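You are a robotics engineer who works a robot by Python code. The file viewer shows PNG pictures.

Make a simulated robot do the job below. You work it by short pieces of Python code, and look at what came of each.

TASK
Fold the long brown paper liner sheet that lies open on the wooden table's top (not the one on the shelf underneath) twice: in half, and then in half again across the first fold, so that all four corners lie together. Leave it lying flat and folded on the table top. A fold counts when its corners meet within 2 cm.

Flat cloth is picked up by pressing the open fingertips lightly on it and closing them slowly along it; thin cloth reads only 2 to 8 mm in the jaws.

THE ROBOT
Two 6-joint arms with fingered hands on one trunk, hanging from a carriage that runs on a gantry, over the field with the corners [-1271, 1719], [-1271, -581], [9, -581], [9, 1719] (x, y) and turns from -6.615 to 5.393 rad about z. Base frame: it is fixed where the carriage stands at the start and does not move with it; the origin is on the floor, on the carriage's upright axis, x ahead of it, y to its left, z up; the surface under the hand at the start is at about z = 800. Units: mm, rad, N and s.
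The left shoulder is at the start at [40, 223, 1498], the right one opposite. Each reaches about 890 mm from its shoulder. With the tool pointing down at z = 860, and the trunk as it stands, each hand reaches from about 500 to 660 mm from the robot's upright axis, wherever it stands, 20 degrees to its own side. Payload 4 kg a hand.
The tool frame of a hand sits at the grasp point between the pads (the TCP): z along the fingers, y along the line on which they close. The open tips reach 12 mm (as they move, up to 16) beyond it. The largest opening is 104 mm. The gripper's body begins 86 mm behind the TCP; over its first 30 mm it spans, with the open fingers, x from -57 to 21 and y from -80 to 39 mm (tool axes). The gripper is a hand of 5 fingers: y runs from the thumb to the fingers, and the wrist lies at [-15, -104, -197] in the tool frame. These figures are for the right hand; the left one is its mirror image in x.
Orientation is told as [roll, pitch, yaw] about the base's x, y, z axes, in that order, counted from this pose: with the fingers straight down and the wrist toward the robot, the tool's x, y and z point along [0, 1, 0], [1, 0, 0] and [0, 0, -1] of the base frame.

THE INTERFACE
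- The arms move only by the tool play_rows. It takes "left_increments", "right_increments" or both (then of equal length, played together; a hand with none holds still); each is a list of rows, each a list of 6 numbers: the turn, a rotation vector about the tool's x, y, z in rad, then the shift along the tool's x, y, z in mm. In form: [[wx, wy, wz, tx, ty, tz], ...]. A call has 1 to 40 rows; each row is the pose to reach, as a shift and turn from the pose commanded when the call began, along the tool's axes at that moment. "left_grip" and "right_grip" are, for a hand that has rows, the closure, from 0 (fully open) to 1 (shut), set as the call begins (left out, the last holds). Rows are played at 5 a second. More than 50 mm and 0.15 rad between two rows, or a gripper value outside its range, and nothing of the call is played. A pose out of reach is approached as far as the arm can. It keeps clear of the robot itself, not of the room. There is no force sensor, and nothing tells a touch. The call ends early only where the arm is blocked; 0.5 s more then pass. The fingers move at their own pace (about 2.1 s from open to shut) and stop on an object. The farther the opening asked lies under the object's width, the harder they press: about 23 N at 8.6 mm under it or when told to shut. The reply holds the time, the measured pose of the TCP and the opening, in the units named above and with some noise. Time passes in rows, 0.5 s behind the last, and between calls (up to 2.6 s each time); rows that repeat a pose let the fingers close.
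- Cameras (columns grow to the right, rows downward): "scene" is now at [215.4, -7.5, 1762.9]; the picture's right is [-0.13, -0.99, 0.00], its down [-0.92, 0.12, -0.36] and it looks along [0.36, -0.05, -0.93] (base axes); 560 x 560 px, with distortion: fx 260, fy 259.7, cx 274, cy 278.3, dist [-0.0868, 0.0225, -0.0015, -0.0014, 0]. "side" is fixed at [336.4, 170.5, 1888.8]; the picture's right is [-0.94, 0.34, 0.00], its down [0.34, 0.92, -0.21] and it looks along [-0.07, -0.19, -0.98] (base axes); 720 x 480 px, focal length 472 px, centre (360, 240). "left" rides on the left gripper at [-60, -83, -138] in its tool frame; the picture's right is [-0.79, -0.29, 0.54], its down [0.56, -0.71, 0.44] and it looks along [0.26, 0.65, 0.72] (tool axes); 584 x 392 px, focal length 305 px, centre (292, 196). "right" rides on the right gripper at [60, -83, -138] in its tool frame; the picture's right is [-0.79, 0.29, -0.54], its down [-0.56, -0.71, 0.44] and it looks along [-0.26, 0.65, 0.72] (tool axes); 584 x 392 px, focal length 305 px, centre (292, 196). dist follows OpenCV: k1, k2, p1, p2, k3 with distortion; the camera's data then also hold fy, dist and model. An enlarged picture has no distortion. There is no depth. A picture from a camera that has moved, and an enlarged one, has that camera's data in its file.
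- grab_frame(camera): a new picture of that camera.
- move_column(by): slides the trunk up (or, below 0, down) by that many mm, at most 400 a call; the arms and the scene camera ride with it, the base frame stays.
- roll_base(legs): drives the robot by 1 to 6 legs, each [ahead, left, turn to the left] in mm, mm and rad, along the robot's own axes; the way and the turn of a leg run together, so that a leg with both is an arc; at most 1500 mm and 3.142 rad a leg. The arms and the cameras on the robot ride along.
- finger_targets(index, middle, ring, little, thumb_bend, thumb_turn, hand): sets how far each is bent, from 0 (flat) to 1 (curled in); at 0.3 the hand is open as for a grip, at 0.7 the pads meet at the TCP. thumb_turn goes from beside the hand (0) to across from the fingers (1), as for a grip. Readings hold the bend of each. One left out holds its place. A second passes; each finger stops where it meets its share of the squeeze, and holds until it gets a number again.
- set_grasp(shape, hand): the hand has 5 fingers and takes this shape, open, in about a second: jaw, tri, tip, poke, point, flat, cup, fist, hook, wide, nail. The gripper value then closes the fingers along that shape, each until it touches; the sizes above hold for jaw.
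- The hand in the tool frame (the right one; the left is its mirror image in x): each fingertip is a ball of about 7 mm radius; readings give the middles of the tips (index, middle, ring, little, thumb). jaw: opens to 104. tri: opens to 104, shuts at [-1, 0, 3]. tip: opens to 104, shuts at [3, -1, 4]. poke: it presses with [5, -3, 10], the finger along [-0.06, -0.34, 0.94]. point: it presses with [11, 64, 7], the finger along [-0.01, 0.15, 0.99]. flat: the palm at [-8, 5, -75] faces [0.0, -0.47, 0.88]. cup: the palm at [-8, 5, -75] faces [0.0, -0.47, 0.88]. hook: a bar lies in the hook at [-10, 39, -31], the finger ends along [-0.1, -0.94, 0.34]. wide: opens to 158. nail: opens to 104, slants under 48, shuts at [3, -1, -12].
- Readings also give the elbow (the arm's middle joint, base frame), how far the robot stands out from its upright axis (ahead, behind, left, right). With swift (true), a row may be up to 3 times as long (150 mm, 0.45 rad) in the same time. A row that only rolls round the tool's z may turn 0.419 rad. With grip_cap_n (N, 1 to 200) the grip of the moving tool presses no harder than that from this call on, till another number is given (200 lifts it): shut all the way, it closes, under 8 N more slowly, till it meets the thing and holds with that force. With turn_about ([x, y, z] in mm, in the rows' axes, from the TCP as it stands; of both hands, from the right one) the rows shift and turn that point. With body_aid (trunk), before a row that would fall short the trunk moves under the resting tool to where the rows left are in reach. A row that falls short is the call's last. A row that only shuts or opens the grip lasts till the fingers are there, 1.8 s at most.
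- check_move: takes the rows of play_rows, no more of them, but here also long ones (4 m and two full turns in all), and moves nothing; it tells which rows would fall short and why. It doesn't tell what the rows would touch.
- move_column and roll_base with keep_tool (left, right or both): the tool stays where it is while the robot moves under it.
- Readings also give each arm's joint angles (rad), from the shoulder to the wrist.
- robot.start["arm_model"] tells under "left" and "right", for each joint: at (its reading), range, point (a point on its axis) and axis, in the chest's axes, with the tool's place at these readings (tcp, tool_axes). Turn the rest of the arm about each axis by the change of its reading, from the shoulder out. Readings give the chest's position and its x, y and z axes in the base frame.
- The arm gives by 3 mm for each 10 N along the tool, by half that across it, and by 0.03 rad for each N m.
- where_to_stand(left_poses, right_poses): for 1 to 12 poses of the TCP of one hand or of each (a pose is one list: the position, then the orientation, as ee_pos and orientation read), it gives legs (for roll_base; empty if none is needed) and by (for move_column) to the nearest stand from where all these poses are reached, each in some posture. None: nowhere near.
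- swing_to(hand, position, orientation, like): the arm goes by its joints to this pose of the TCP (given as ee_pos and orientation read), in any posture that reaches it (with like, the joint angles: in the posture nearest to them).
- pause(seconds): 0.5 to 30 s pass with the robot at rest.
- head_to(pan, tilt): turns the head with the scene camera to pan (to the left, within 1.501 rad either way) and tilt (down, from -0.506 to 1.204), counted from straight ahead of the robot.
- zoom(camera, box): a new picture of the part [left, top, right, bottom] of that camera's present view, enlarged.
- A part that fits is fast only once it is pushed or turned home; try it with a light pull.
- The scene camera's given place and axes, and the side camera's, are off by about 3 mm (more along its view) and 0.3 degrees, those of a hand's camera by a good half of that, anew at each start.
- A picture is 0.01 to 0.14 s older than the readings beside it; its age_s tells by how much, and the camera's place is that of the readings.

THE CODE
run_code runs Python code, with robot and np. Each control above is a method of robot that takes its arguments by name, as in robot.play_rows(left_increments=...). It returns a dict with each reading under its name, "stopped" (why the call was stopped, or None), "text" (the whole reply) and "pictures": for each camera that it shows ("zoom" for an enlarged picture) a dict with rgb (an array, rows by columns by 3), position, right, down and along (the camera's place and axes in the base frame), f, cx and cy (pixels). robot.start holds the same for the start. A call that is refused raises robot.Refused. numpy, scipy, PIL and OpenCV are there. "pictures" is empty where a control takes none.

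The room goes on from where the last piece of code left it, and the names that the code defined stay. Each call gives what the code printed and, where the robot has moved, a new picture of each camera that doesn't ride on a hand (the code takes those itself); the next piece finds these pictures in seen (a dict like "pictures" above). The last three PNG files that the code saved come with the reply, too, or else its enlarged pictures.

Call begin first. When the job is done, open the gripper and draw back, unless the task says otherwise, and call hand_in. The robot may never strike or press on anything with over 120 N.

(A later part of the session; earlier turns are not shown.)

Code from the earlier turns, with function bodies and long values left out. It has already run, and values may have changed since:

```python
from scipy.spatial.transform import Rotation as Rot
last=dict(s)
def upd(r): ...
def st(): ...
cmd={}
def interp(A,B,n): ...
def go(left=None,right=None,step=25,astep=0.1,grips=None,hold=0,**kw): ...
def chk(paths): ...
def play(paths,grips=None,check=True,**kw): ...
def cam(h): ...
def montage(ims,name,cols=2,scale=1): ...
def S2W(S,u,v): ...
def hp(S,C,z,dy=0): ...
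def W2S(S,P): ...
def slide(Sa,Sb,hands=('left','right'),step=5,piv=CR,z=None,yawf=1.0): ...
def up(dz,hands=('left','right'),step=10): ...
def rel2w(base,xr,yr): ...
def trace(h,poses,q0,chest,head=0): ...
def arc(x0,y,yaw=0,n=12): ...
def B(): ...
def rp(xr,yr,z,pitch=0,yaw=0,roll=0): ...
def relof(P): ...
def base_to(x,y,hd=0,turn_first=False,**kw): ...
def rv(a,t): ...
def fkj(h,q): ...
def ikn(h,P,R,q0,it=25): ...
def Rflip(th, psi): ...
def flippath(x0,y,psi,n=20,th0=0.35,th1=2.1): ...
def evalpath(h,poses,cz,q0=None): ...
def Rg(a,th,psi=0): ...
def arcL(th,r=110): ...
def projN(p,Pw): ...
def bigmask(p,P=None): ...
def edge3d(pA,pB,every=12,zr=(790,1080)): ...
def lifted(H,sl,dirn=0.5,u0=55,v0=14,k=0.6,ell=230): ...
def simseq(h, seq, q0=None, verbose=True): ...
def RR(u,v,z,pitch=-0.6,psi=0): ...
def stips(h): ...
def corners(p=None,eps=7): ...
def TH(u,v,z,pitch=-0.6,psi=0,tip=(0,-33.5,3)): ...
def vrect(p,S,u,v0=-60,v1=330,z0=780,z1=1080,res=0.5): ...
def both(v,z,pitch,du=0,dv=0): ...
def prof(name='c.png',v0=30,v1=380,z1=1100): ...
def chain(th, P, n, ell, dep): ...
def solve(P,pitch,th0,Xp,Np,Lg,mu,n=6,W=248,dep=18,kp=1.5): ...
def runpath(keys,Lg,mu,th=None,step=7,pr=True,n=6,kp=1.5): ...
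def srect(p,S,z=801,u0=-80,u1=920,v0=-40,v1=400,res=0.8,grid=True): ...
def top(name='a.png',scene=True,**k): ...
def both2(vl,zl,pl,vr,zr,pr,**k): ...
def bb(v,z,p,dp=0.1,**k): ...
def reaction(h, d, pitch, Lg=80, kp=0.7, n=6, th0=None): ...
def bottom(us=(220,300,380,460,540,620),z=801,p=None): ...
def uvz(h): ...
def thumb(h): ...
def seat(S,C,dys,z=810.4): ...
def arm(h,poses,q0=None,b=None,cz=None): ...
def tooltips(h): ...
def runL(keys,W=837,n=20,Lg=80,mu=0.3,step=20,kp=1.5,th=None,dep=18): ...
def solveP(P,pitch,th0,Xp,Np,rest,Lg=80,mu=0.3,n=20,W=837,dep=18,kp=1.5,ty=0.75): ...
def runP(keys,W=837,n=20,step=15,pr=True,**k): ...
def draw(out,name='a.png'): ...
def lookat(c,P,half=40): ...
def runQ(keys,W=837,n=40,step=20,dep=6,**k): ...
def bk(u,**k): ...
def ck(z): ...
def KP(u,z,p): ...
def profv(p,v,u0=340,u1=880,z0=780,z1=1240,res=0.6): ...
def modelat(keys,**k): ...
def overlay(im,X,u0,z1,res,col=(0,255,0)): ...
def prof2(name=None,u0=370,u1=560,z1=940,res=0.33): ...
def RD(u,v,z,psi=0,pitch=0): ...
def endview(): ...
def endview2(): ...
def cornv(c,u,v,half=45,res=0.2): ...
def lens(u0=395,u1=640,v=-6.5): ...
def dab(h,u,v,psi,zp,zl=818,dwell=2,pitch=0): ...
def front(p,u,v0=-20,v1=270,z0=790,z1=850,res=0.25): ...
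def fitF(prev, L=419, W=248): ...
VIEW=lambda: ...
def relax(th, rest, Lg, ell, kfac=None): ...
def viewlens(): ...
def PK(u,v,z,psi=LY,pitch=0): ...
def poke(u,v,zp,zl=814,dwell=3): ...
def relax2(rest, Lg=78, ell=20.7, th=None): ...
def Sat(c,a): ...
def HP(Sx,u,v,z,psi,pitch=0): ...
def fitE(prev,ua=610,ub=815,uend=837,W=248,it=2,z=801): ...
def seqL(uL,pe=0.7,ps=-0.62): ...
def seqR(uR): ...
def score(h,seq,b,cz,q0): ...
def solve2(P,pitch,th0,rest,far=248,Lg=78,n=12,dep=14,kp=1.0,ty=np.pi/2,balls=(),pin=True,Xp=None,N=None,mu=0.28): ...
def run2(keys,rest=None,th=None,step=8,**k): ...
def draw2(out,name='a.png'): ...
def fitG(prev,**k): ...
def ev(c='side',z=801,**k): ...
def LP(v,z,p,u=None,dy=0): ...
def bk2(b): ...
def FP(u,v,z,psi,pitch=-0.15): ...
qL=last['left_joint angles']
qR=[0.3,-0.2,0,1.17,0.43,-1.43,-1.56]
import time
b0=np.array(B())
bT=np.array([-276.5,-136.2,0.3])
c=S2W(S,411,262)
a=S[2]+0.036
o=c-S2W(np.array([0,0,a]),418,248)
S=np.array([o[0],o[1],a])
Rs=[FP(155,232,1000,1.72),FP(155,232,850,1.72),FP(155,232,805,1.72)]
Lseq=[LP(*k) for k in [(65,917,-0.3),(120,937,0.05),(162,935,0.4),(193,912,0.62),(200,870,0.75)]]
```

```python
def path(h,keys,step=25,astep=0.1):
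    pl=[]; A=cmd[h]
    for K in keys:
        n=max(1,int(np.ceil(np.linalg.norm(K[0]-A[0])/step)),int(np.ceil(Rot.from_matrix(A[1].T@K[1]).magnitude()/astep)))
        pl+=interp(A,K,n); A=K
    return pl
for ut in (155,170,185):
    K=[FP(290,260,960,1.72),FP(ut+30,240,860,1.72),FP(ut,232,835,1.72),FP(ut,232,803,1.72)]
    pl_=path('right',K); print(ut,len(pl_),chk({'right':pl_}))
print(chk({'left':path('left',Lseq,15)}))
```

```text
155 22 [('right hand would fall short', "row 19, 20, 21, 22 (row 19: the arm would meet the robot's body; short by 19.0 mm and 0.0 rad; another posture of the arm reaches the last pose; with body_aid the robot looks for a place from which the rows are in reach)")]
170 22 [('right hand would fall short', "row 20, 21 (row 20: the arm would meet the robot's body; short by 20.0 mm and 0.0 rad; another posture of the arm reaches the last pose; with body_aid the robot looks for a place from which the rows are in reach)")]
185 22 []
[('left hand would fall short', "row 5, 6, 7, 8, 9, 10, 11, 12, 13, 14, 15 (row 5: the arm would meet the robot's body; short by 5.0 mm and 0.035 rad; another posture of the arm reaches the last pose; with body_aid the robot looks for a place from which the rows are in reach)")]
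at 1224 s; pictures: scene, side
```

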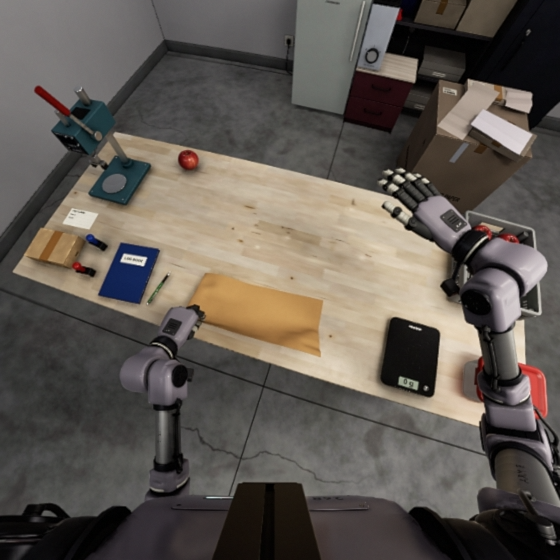

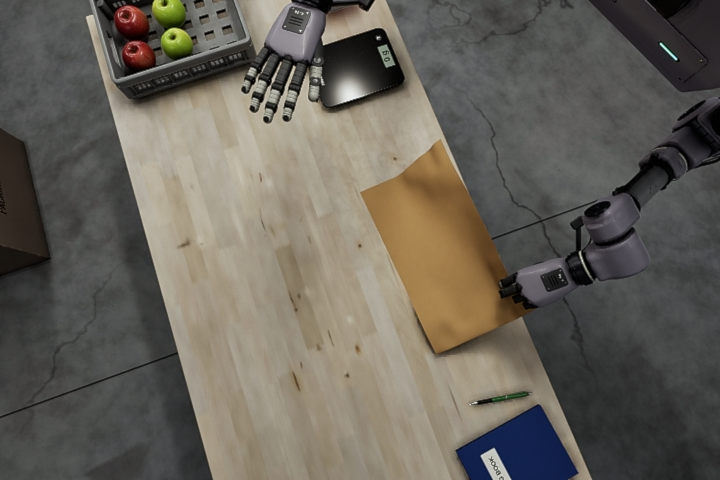

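```python
qL=last['left_joint angles']
for ut in (170,190,210):
 for hd in (0.3,0.45,0.6):
  best=None
  for psi in (1.57,1.8,2.0):
    Rseq=[FP(ut,232,835,psi),FP(ut,232,805,psi)]
    for cz in (1380,1420):
      for fr in (350,380,410):
        for la in (140,155,170,185,200):
            c=S2W(S,130,130); b=np.r_[c-Rot.from_euler('z',hd).apply([fr+40,la,0])[:2],hd]
            sr=score('right',Rseq,b,cz,qR)
            if sr[0]>0.01 or sr[3]<-0.25: continue
            sl=score('left',Lseq,b,cz,qL)
            if sl[0]>0.01: continue
            m=min(sl[3]+0.16,sr[3]+0.2,sl[1]-0.15,sr[1]-0.15,(sl[4]-0.55)/2,(sr[4]-0.55)/2)
            if best is None or m>best[0]: best=(round(m,2),psi,cz,fr,la,np.round(b,2).tolist(),np.round(sl,2).tolist(),np.round(sr,2).tolist())
  print(ut,hd,best)
```

```text
170 0.3 (np.float64(-0.03), 1.57, 1420, 410, 155, [-306.64, -159.63, 0.3], [0.0, 0.15, 0.24, -0.16, 0.56, 1076.68, -0.77], [0.0, 0.12, 0.17, -0.23, 0.6, 1129.27, -0.99])
170 0.45 (np.float64(-0.03), 1.8, 1380, 410, 155, [-260.33, -213.87, 0.45], [0.0, 0.22, 0.21, -0.19, 0.73, 1034.64, -0.92], [0.0, 0.25, 0.17, -0.23, 0.91, 1081.9, -1.23])
170 0.6 (np.float64(-0.04), 2.0, 1380, 410, 170, [-197.96, -272.96, 0.6], [0.0, 0.21, 0.2, -0.2, 0.7, 1037.3, -0.91], [0.0, 0.25, 0.17, -0.23, 0.91, 1082.1, -1.26])
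190 0.3 (np.float64(-0.0), 1.57, 1420, 410, 155, [-306.64, -159.63, 0.3], [0.0, 0.15, 0.24, -0.16, 0.56, 1076.68, -0.77], [0.0, 0.16, 0.2, -0.2, 0.7, 1121.85, -1.04])
190 0.45 (np.float64(-0.02), 1.8, 1420, 380, 170, [-226.79, -214.33, 0.45], [0.0, 0.24, 0.23, -0.17, 0.8, 1074.7, -0.76], [0.0, 0.24, 0.18, -0.22, 0.9, 1108.47, -1.16])
190 0.6 (np.float64(-0.03), 2.0, 1420, 380, 185, [-164.73, -268.4, 0.6], [0.0, 0.24, 0.23, -0.17, 0.78, 1076.16, -0.77], [0.0, 0.25, 0.17, -0.23, 0.91, 1107.82, -1.2])
210 0.3 (np.float64(0.01), 1.8, 1420, 350, 170, [-244.89, -156.23, 0.3], [0.0, 0.33, 0.25, -0.15, 1.05, 1076.75, -0.67], [0.0, 0.2, 0.21, -0.19, 0.81, 1113.39, -1.25])
210 0.45 (np.float64(-0.0), 1.8, 1380, 410, 170, [-253.81, -227.38, 0.45], [0.0, 0.22, 0.24, -0.16, 0.74, 1034.95, -0.89], [0.0, 0.29, 0.21, -0.19, 1.03, 1070.48, -1.28])
210 0.6 (np.float64(-0.01), 2.0, 1380, 410, 185, [-189.49, -285.34, 0.6], [0.0, 0.21, 0.23, -0.17, 0.72, 1040.45, -0.87], [0.0, 0.3, 0.19, -0.21, 1.06, 1068.72, -1.32])
at 1224 s; pictures: none, as the robot has not moved
```

```python
ck(1408)
base_to(-270,-168,0.303,keep_tool='left'); print(B(),uvz('left'))
print(chk({'left':path('left',Lseq,15)}))
for ut in (195,210,225):
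    K=[FP(310,260,960,1.65),FP(ut+30,240,860,1.65),FP(ut,232,835,1.65),FP(ut,232,803,1.65)]
    pl_=path('right',K); bad=chk({'right':pl_}); print(ut,len(pl_),bad)
    if not bad: break
print(np.round(arm('right',K),2))
if not bad:
    play({'right':path('right',K[:3],20)},grip_cap_n=200)
print(np.round(stips('right'),1))
montage([ev('side'),ev('scene'),cam('right'),cam('left')],'a.png',2)
```

```text
col None 1405.6 [ 77.1  68.8 916.4]
[-271.2, -163.1, 0.301] [ 76.2  68.3 917.3]
[]
195 23 [('right hand would fall short', "row 20, 21, 22, 23 (row 20: the arm would meet the robot's body; short by 10.0 mm and 0.0 rad; another posture of the arm reaches the last pose; with body_aid the robot looks for a place from which the rows are in reach)")]
210 22 [('right hand would fall short', "row 20 (row 20: the arm would meet the robot's body; short by 8.0 mm and 0.0 rad; another posture of the arm reaches the last pose; with body_aid the robot looks for a place from which the rows are in reach)")]
225 22 []
[[ 0.    0.46  0.32  0.25  0.    0.    1.63  0.79 -1.69 -1.24]
 [ 0.    0.38  0.27  0.26 -0.13  0.    1.3   0.67 -1.43 -1.45]
 [ 0.    0.34  0.22  0.28 -0.18  0.    1.17  0.63 -1.33 -1.49]
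 [ 0.    0.27  0.24  0.33 -0.16  0.    0.99  0.67 -1.23 -1.57]]
[[237. 208. 840.]
 [224. 234. 836.]
 [231. 260. 840.]
 [254. 285. 848.]
 [281. 187. 857.]]
at 1235 s; pictures: scene, side, a.png
```

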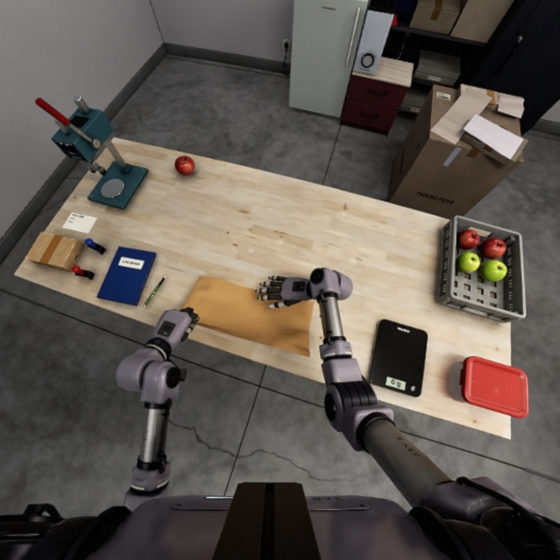

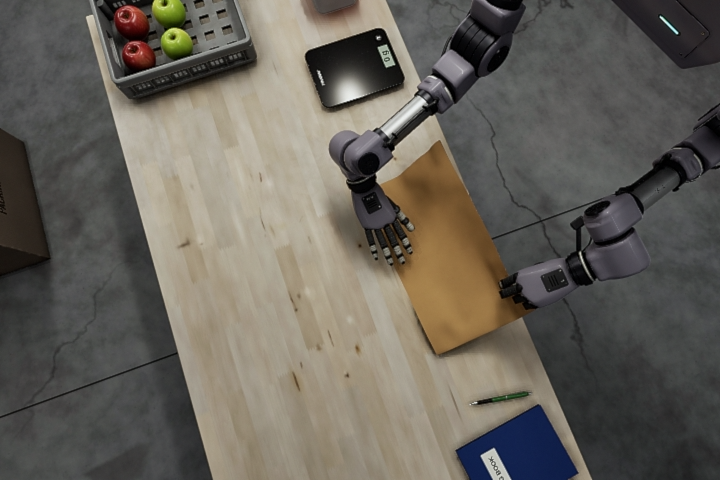

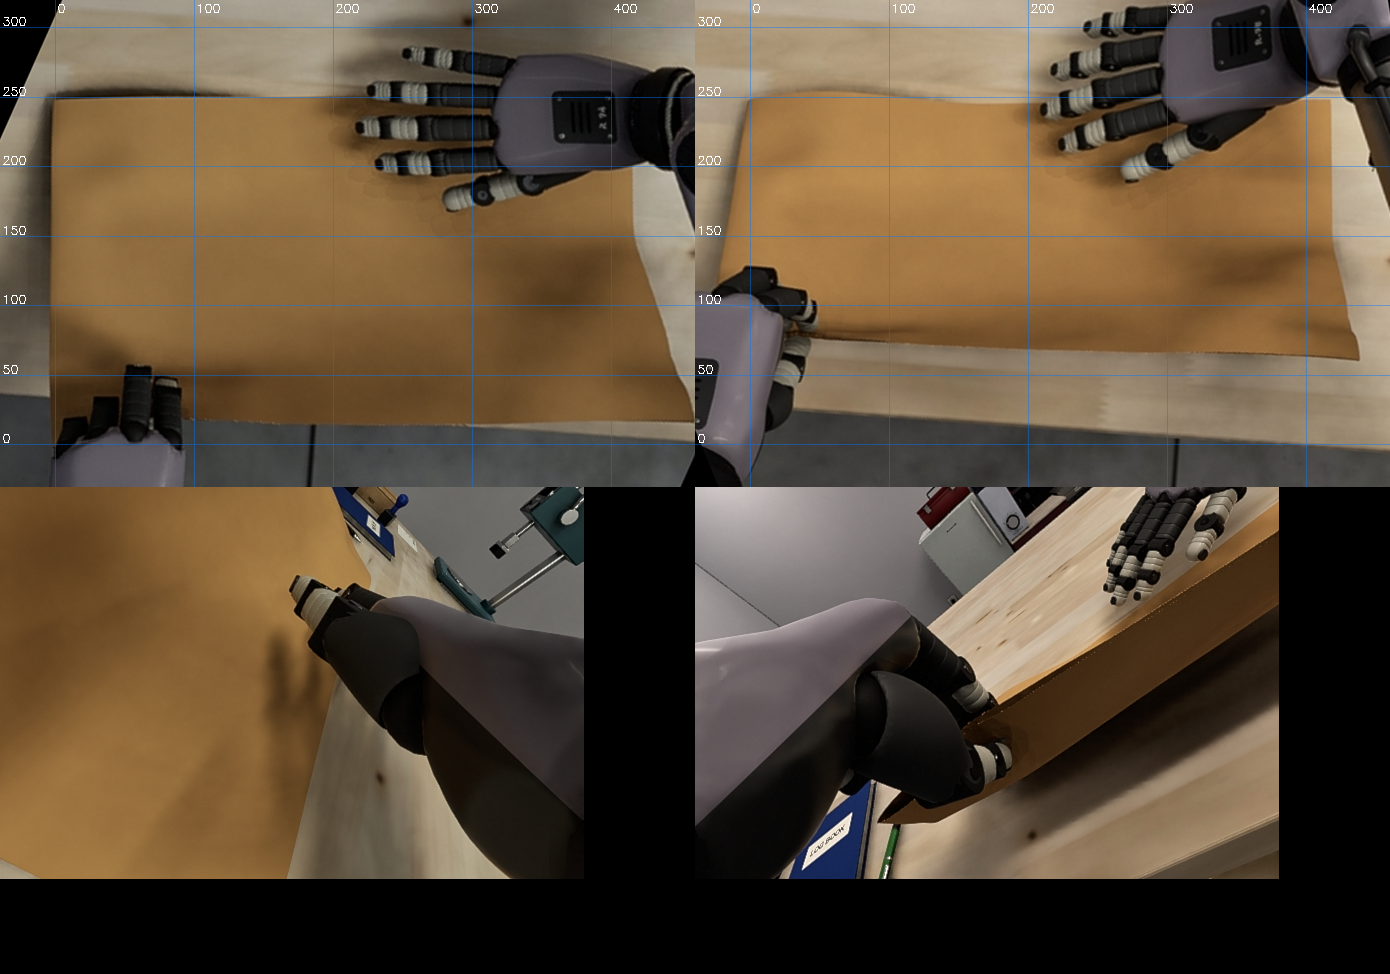

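```python
print(np.round(tooltips('right'),1), last['right_bend'])
for z in (812,806,802,799):
    go(right=FP(222,230,z,1.65,-0.17),step=5,hold=1)
    print(z,np.round(last['right_ee_pos'][2]-cmd['right'][0][2],1),np.round(stips('right')[:,2],1),last['right_bend'],last['right_orientation'])
```

```text
[[ 16.1  95.4 -24.8]
 [-10.4 106.  -19.1]
 [-35.5  97.4 -24.2]
 [-58.8  74.2 -35.3]
 [ 41.1  55.9 -47.2]] [0.01, 0.0, 0.0, 0.01, 0.7, 0.01]
Traceback (most recent call last):
  File "code169", line 4, in <module>
    print(z,np.round(last['right_ee_pos'][2]-cmd['right'][0][2],1),np.round(stips('right')[:,2],1),last['right_bend'],last['right_orientation'])
                                                                            ~~~~~~~~~~~~~~^^^^^
TypeError: list indices must be integers or slices, not tuple
at 1237 s; pictures: scene, side
```

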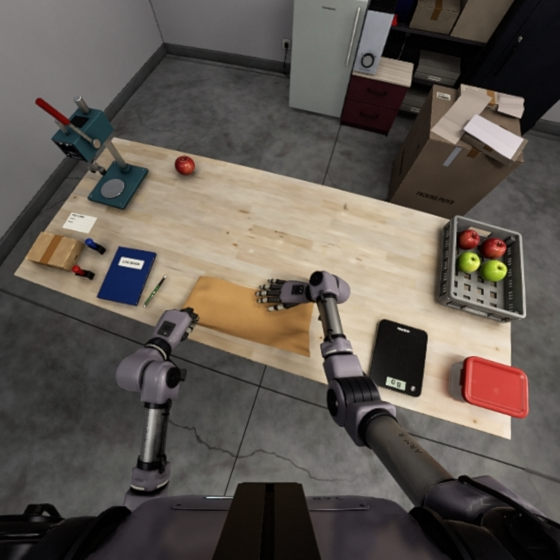

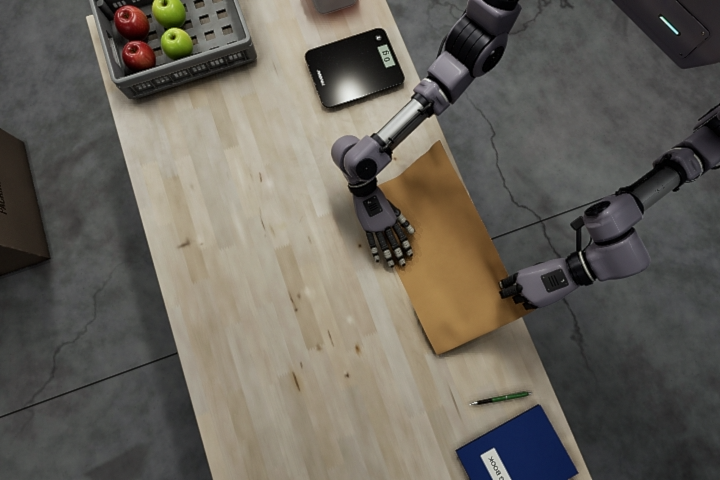

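```python
upd(robot.finger_targets(index=0.05,hand='right'))
print(np.round(tooltips('right'),1), last['right_bend'])
def rep(z): print(z,np.round(last['right_ee_pos'][2]-cmd['right'][0][2],1),np.round(np.array(stips('right'))[:,2],1),last['right_bend'],last['right_orientation'])
rep(812)
for z in (806,802,799):
    go(right=FP(222,230,z,1.65,-0.17),step=5,hold=1); rep(z)
```

```text
[[ 14.6  90.6 -18.9]
 [-10.4 106.  -19.1]
 [-35.5  97.4 -24.2]
 [-58.8  74.2 -35.3]
 [ 41.1  55.9 -47.2]] [0.05, 0.0, 0.0, 0.01, 0.7, 0.01]
812 0.1 [811. 813. 817. 824. 833.] [0.05, 0.0, 0.0, 0.01, 0.7, 0.01] [-0.002, -0.167, 1.718]
806 -0.2 [807. 808. 811. 818. 827.] [0.03, 0.0, 0.0, 0.01, 0.7, 0.01] [0.001, -0.172, 1.718]
802 2.9 [808. 809. 811. 818. 826.] [0.02, 0.0, 0.0, 0.01, 0.7, 0.01] [0.001, -0.178, 1.719]
799 3.2 [807. 808. 809. 816. 824.] [0.01, 0.0, 0.0, 0.01, 0.7, 0.01] [-0.002, -0.187, 1.719]
at 1240 s; pictures: scene, side
```

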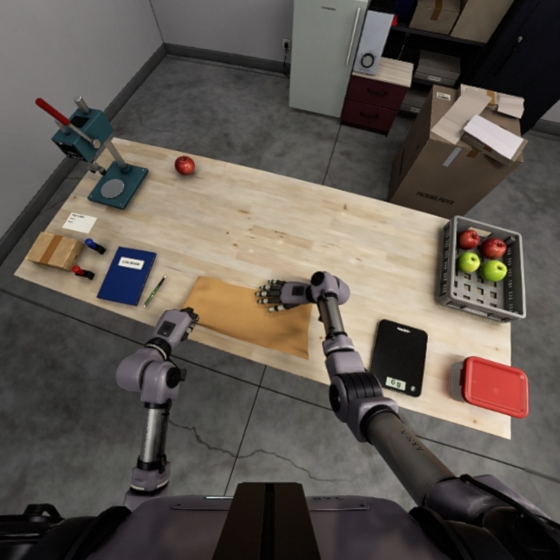

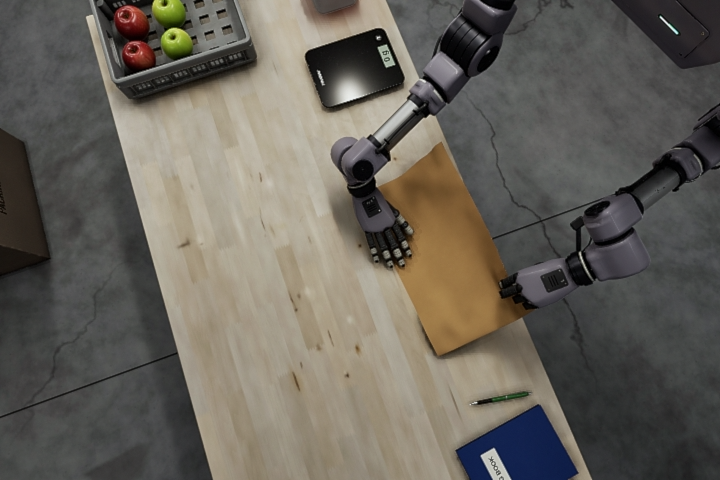

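```python
go(left=LP(72,917,-0.3),step=4,astep=0.02)
a0=ev('side')
go(left=LP(96,929,-0.12),step=8,astep=0.05)
go(left=LP(120,935,0.05),step=8,astep=0.05)
print(last['left_gripper_width'])
montage([a0,ev('side'),ev('scene'),cam('right'),cam('left')],'a.png',2)
```

```text
4.6
at 1245 s; pictures: scene, side, a.png
```

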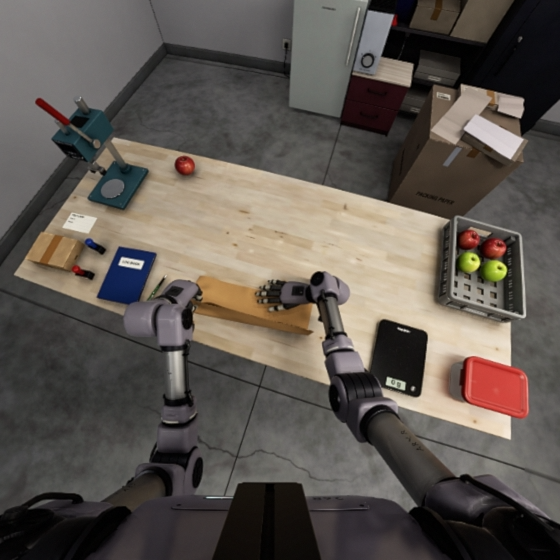

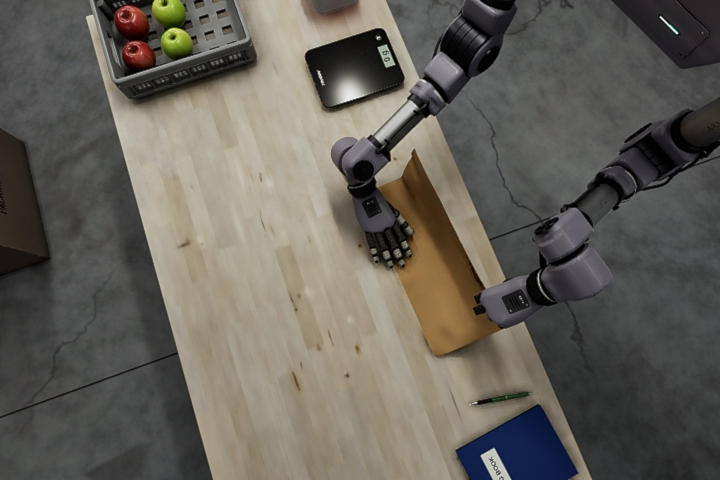

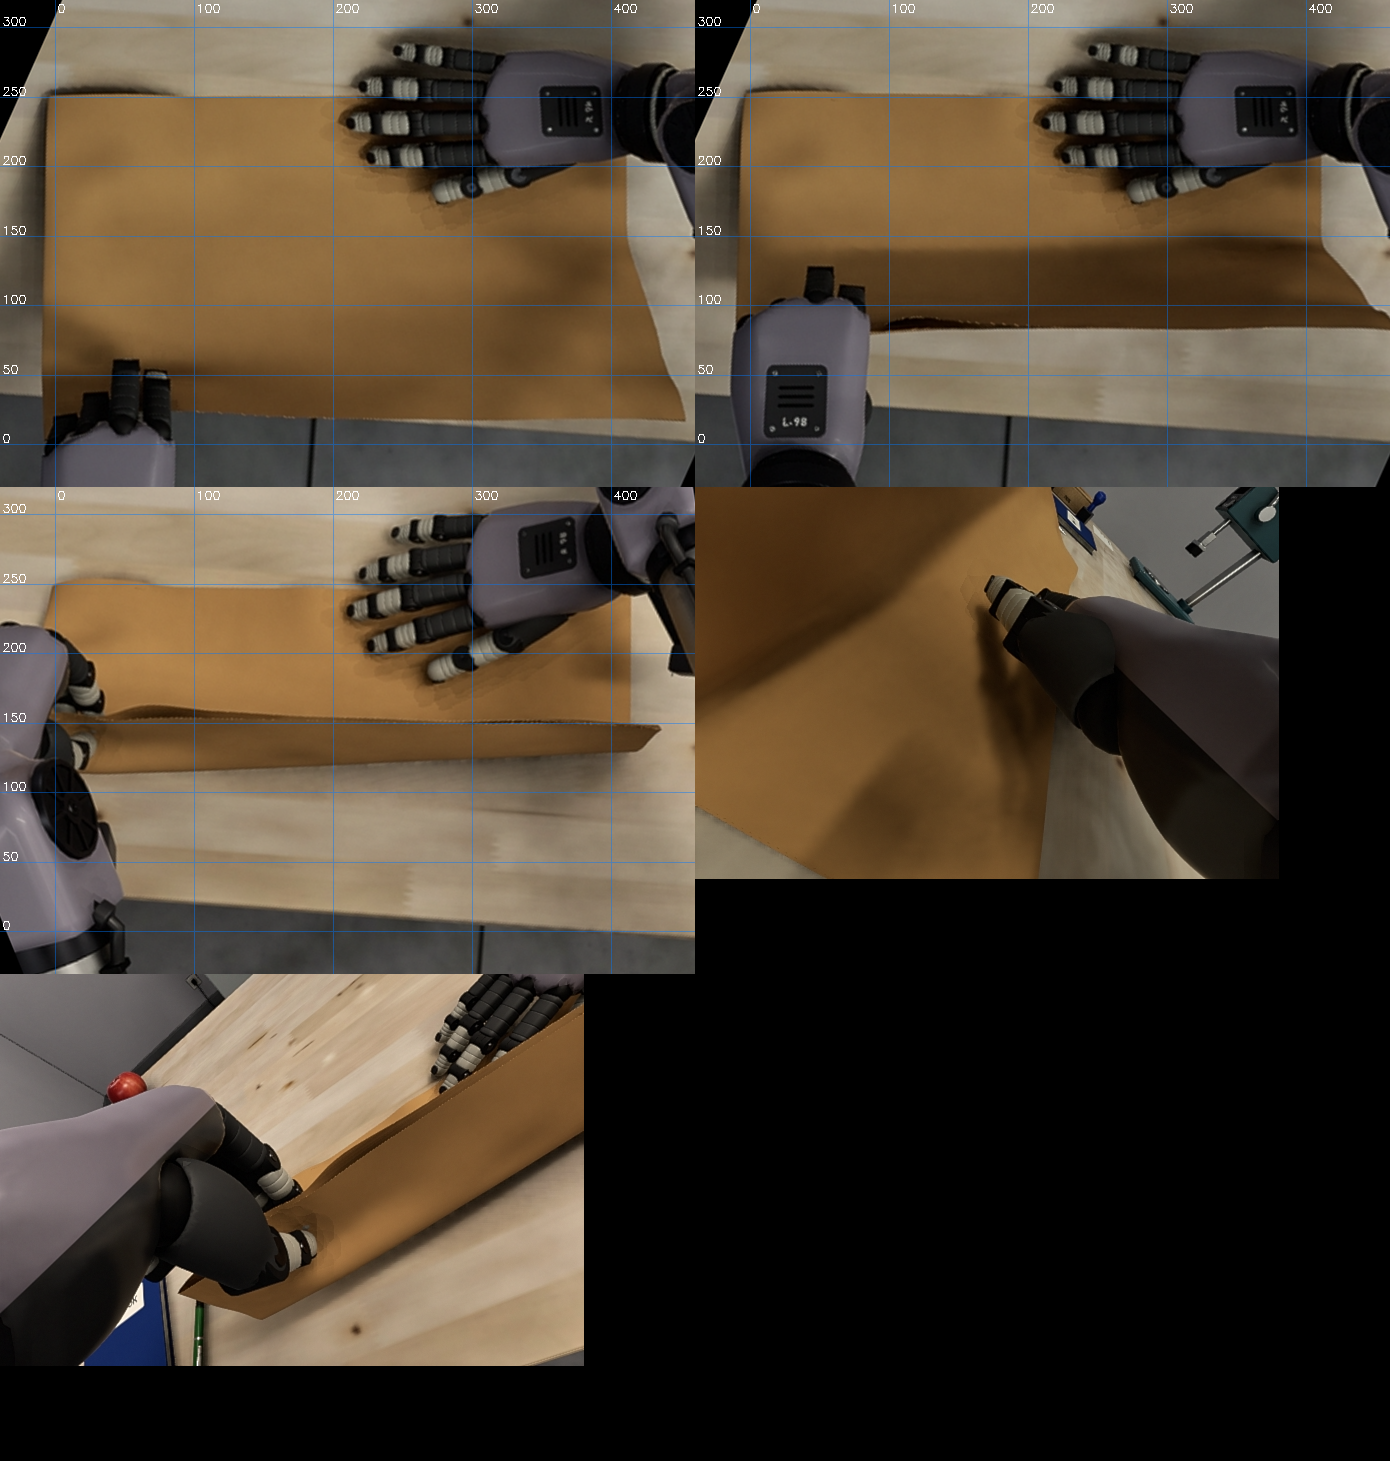

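```python
go(left=LP(141,932,0.22),step=8,astep=0.05)
go(left=LP(160,926,0.4),step=8,astep=0.05)
a0=ev('side'); a1=ev('scene')
go(left=LP(185,908,0.6),step=8,astep=0.05)
print(last['left_gripper_width'])
montage([a0,a1,ev('side'),ev('scene'),cam('right'),cam('left')],'a.png',2)
```

```text
4.7
at 1250 s; pictures: scene, side, a.png
```

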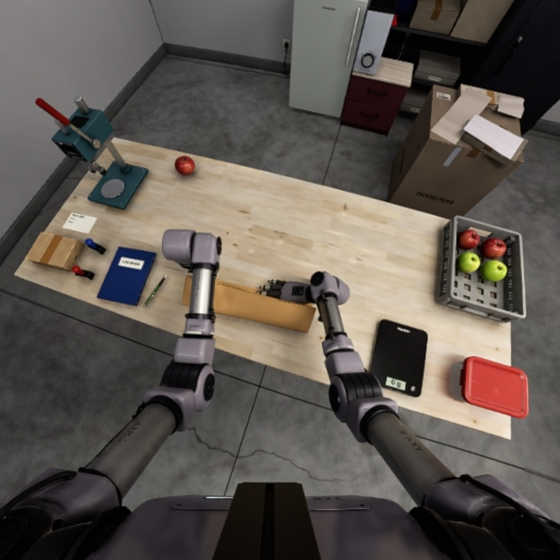

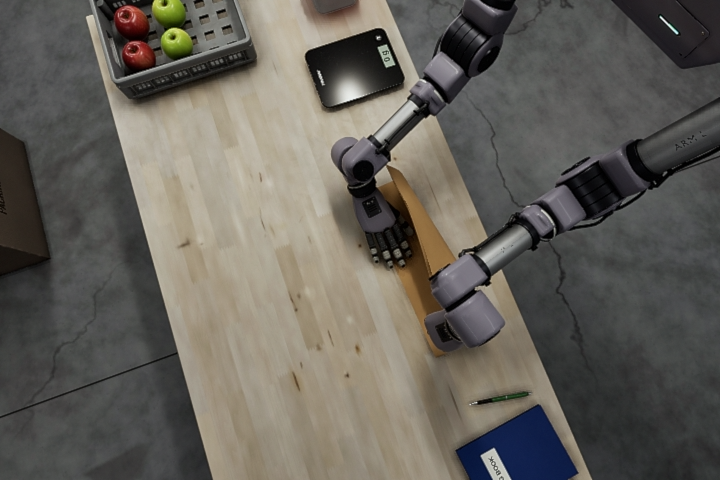

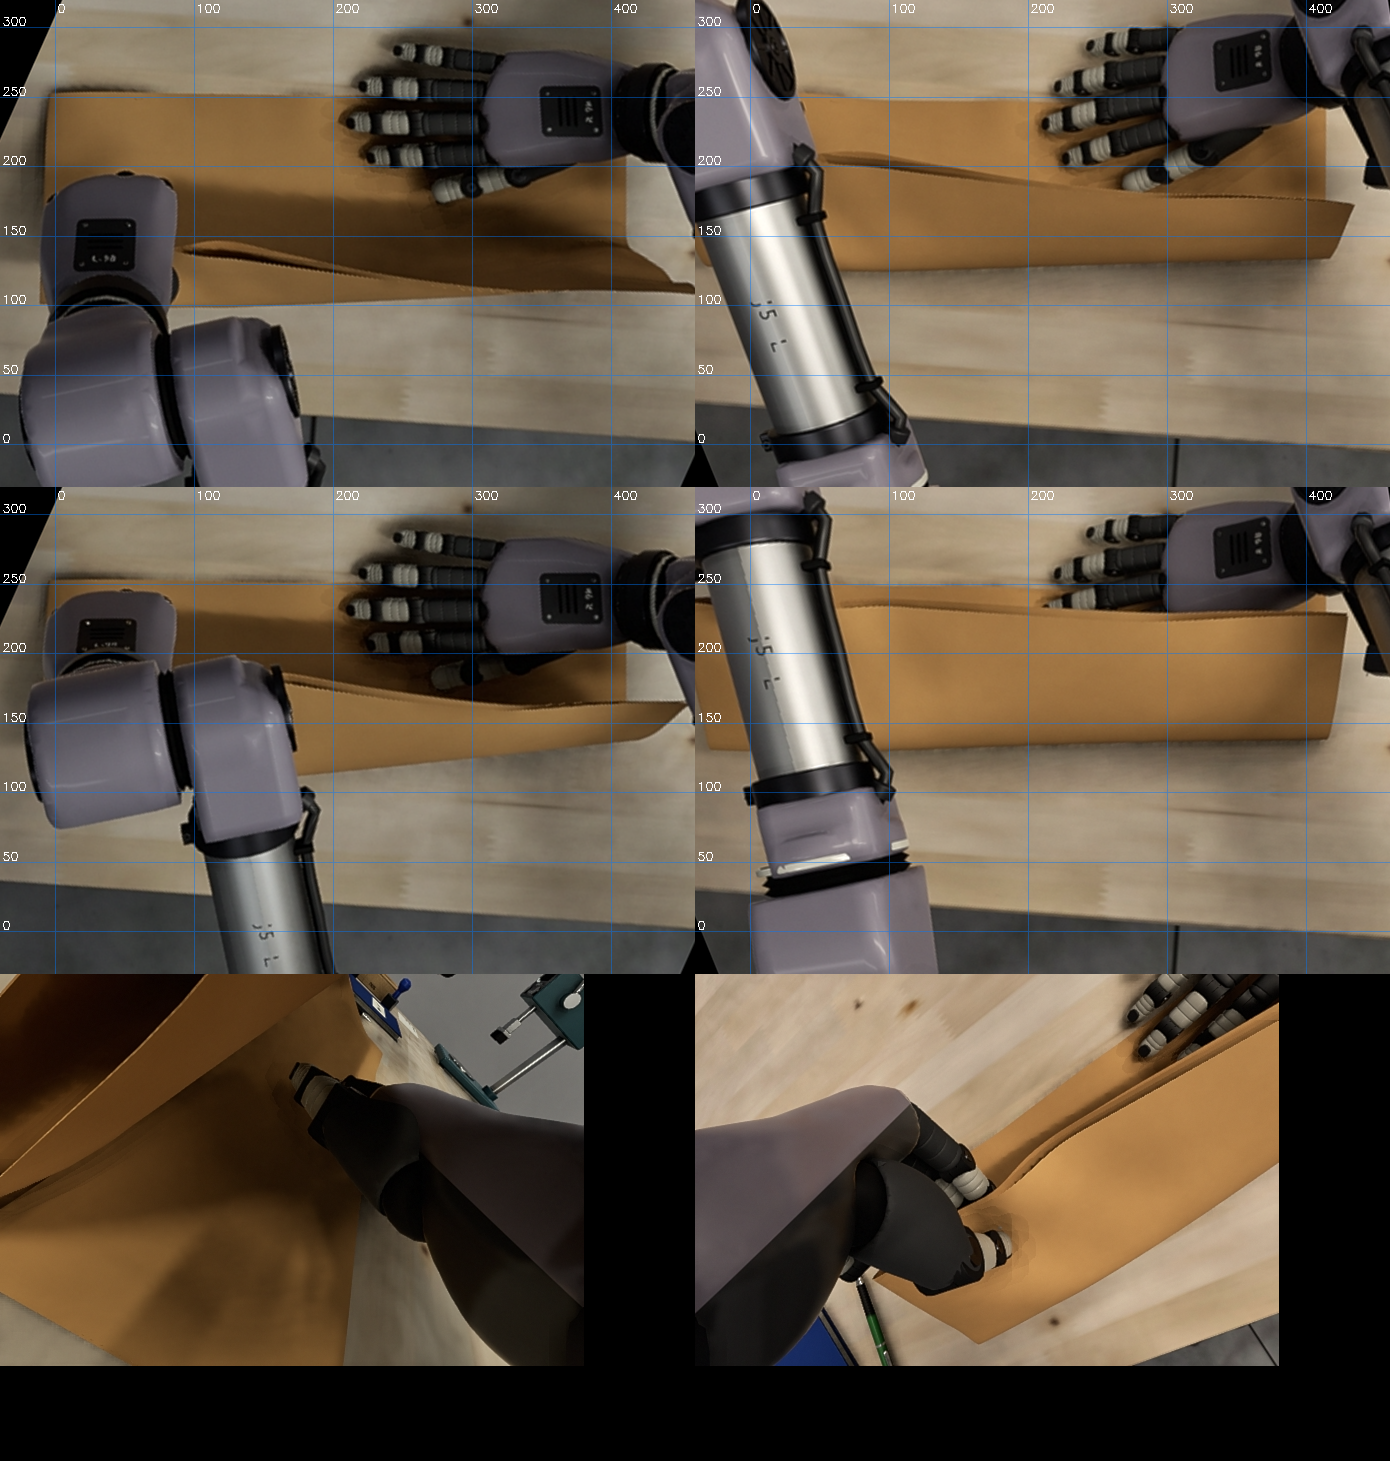

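```python
go(left=LP(190,890,0.68),step=8,astep=0.05)
go(left=LP(190,870,0.75),step=8,astep=0.05)
print(last['left_gripper_width'],np.round(stips('left')))
montage([ev('side'),ev('scene'),cam('right'),cam('left')],'a.png',2)
```

```text
5.4 [[ 76. 192. 863.]
 [ 60. 194. 861.]
 [ 43. 231. 921.]
 [ 28. 234. 927.]
 [ 70. 183. 874.]]
at 1253 s; pictures: scene, side, a.png
```

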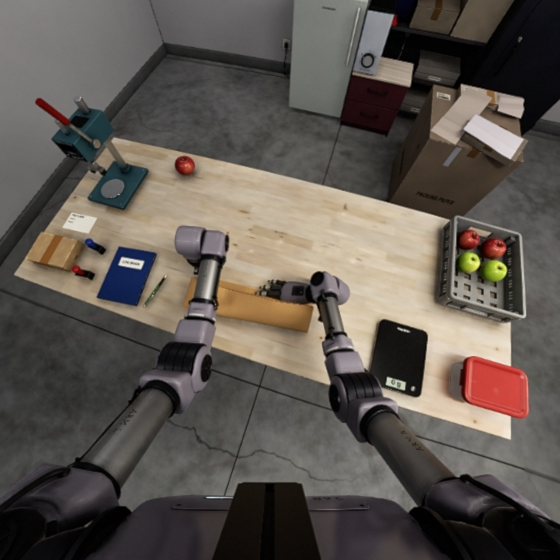

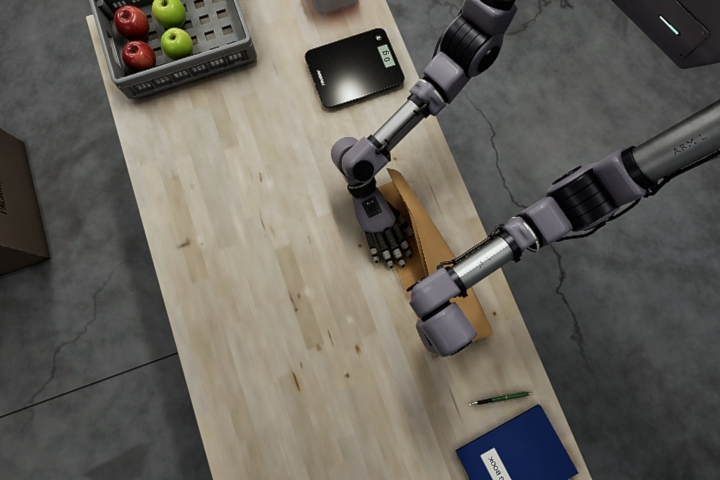

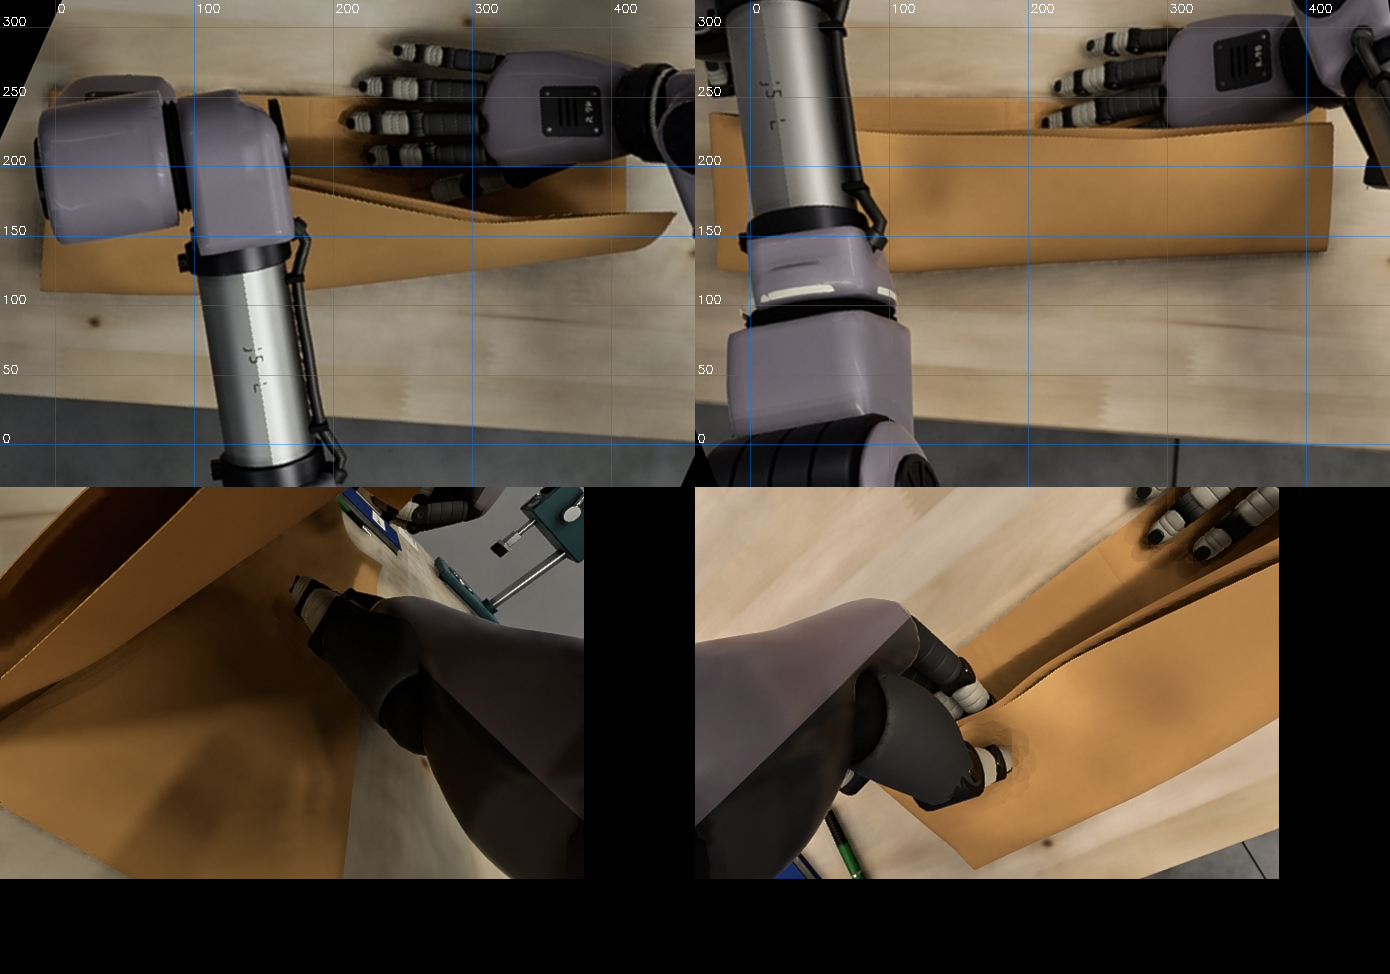

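```python
qL=last['left_joint angles']; qR=last['right_joint angles']
def search(Lseq,Rf,hds,psis,czs=(1330,1370,1410),frs=(260,300,340,380,420),las=(60,100,140,180,220),c=(130,200),qLm=-0.15,qRm=-0.17):
    out=[]
    cw=S2W(S,*c)
    for hd in hds:
      for cz in czs:
        for fr in frs:
          for la in las:
            b=np.r_[cw-Rot.from_euler('z',hd).apply([fr,la,0])[:2],hd]
            if b[0]>0: continue
            sl=score('left',Lseq,b,cz,qL)
            if sl[0]>0.01: continue
            ml=min(sl[3]-qLm,sl[1]-0.15,(sl[4]-0.55)/2,sl[2])
            if ml<-0.1: continue
            for psi in psis:
                sr=score('right',Rf(psi),b,cz,qR)
                if sr[0]>0.01: continue
                m=min(ml,sr[3]-qRm,sr[1]-0.15,(sr[4]-0.55)/2,sr[2])
                out.append((round(float(m),2),psi,cz,fr,la,np.round(b,2).tolist(),np.round(sl,2).tolist(),np.round(sr,2).tolist()))
    out.sort(key=lambda t:-t[0]); return out
t0=time.time()
Lo=[LP(200,860,0.75),LP(268,835,0.75)]
for hd in (0.1,0.3,0.6):
    o=search(Lo,lambda psi:[FP(250,238,830,psi),FP(250,238,803,psi)],[hd],(2.2,2.5)); print('pin',hd,o[:1])
Lo2=[LP(268,835,0.75)]
for ut in (230,120,20):
  for hd in (0.1,-0.3,-0.6,-0.9):
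    o=search(Lo2,lambda psi:[FP(ut,165,850,psi),FP(ut,165,812,psi)],[hd],(0.6,1.0,1.4),las=(20,60,100,140,180)); print(ut,hd,o[:1])
print(time.time()-t0)
```

```text
pin 0.1 [(-0.07, 2.2, 1330, 380, 140, [-216.84, -50.95, 0.1], [0.0, 0.43, 0.02, -0.22, 1.35, 1007.59, -1.84], [0.0, 0.2, 0.11, -0.19, 0.84, 1055.99, -1.8])]
pin 0.3 [(-0.03, 2.2, 1370, 420, 180, [-200.76, -169.79, 0.3], [0.0, 0.29, 0.18, -0.11, 0.94, 1057.6, -1.61], [0.0, 0.18, 0.2, -0.2, 0.76, 1086.45, -1.57])]
pin 0.6 [(-0.04, 2.2, 1410, 420, 180, [-97.72, -259.42, 0.6], [0.0, 0.18, 0.23, -0.17, 0.64, 1105.87, -1.4], [0.0, 0.35, 0.19, -0.21, 1.19, 1081.33, -1.45])]
230 0.1 [(-0.05, 1.4, 1410, 420, 100, [-260.64, -15.14, 0.1], [0.0, 0.24, 0.2, -0.2, 0.79, 1141.48, -1.48], [0.0, 0.44, 0.28, -0.12, 1.55, 1066.33, -1.35])]
230 -0.3 [(0.02, 1.4, 1410, 420, 140, [-295.33, 116.66, -0.3], [0.0, 0.34, 0.34, -0.06, 1.09, 1106.67, -1.59], [0.0, 0.26, 0.25, -0.15, 0.97, 1094.63, -1.49])]
230 -0.6 [(0.04, 0.6, 1410, 420, 100, [-255.82, 280.9, -0.6], [0.0, 0.42, 0.29, -0.11, 1.28, 1089.37, -1.64], [0.0, 0.4, 0.29, -0.11, 1.38, 1069.32, -1.26])]
230 -0.9 [(0.05, 0.6, 1410, 420, 100, [-192.13, 393.12, -0.9], [0.0, 0.49, 0.3, -0.1, 1.46, 1075.64, -1.66], [0.0, 0.23, 0.31, -0.1, 0.91, 1098.3, -1.36])]
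120 0.1 [(-0.24, 1.4, 1410, 420, 100, [-260.64, -15.14, 0.1], [0.0, 0.24, 0.2, -0.2, 0.79, 1141.48, -1.48], [0.0, 0.44, -0.01, -0.41, 1.43, 1087.23, -1.26])]
120 -0.3 [(-0.06, 1.4, 1410, 420, 60, [-271.69, 193.09, -0.3], [0.0, 0.34, 0.19, -0.21, 1.05, 1114.1, -1.56], [0.0, 0.34, 0.18, -0.22, 1.16, 1084.64, -1.53])]
120 -0.6 [(-0.04, 1.0, 1410, 420, 60, [-233.24, 313.92, -0.6], [0.0, 0.42, 0.21, -0.19, 1.26, 1093.8, -1.62], [0.0, 0.38, 0.2, -0.2, 1.27, 1077.93, -1.5])]
120 -0.9 [(-0.04, 0.6, 1410, 420, 60, [-160.79, 417.99, -0.9], [0.0, 0.48, 0.21, -0.19, 1.44, 1080.47, -1.65], [0.0, 0.4, 0.22, -0.18, 1.34, 1073.61, -1.45])]
20 0.1 [(-0.44, 1.4, 1410, 420, 100, [-260.64, -15.14, 0.1], [0.0, 0.24, 0.2, -0.2, 0.79, 1141.48, -1.48], [0.0, 0.4, -0.21, -0.61, 1.22, 1116.05, -1.09])]
20 -0.3 [(-0.27, 1.4, 1410, 420, 60, [-271.69, 193.09, -0.3], [0.0, 0.34, 0.19, -0.21, 1.05, 1114.1, -1.56], [0.0, 0.36, -0.04, -0.44, 1.17, 1099.8, -1.44])]
20 -0.6 [(-0.23, 1.4, 1410, 420, 60, [-233.24, 313.92, -0.6], [0.0, 0.42, 0.21, -0.19, 1.26, 1093.8, -1.62], [0.0, 0.28, 0.0, -0.4, 0.97, 1108.58, -1.58])]
20 -0.9 [(-0.18, 1.0, 1410, 420, 60, [-160.79, 417.99, -0.9], [0.0, 0.48, 0.21, -0.19, 1.44, 1080.47, -1.65], [0.0, 0.37, 0.05, -0.35, 1.22, 1090.3, -1.63])]
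23.75159525871277
at 1253 s; pictures: none, as the robot has not moved
```

```python
go(left=LP(198,842,0.75),step=6,astep=0.05)
a0=ev('side'); r0=cam('right')
go(right=FP(222,230,806,1.65,-0.17),step=3)
go(right=FP(222,230,816,1.65,-0.17),step=3,hold=3)
print(last['left_gripper_width'],np.round(stips('left')))
montage([a0,r0,ev('side'),cam('right'),ev('scene'),cam('left')],'a.png',2)
```

```text
4.2 [[ 77. 201. 835.]
 [ 62. 201. 833.]
 [ 45. 240. 893.]
 [ 29. 242. 899.]
 [ 71. 191. 845.]]
at 1257 s; pictures: scene, side, a.png
```

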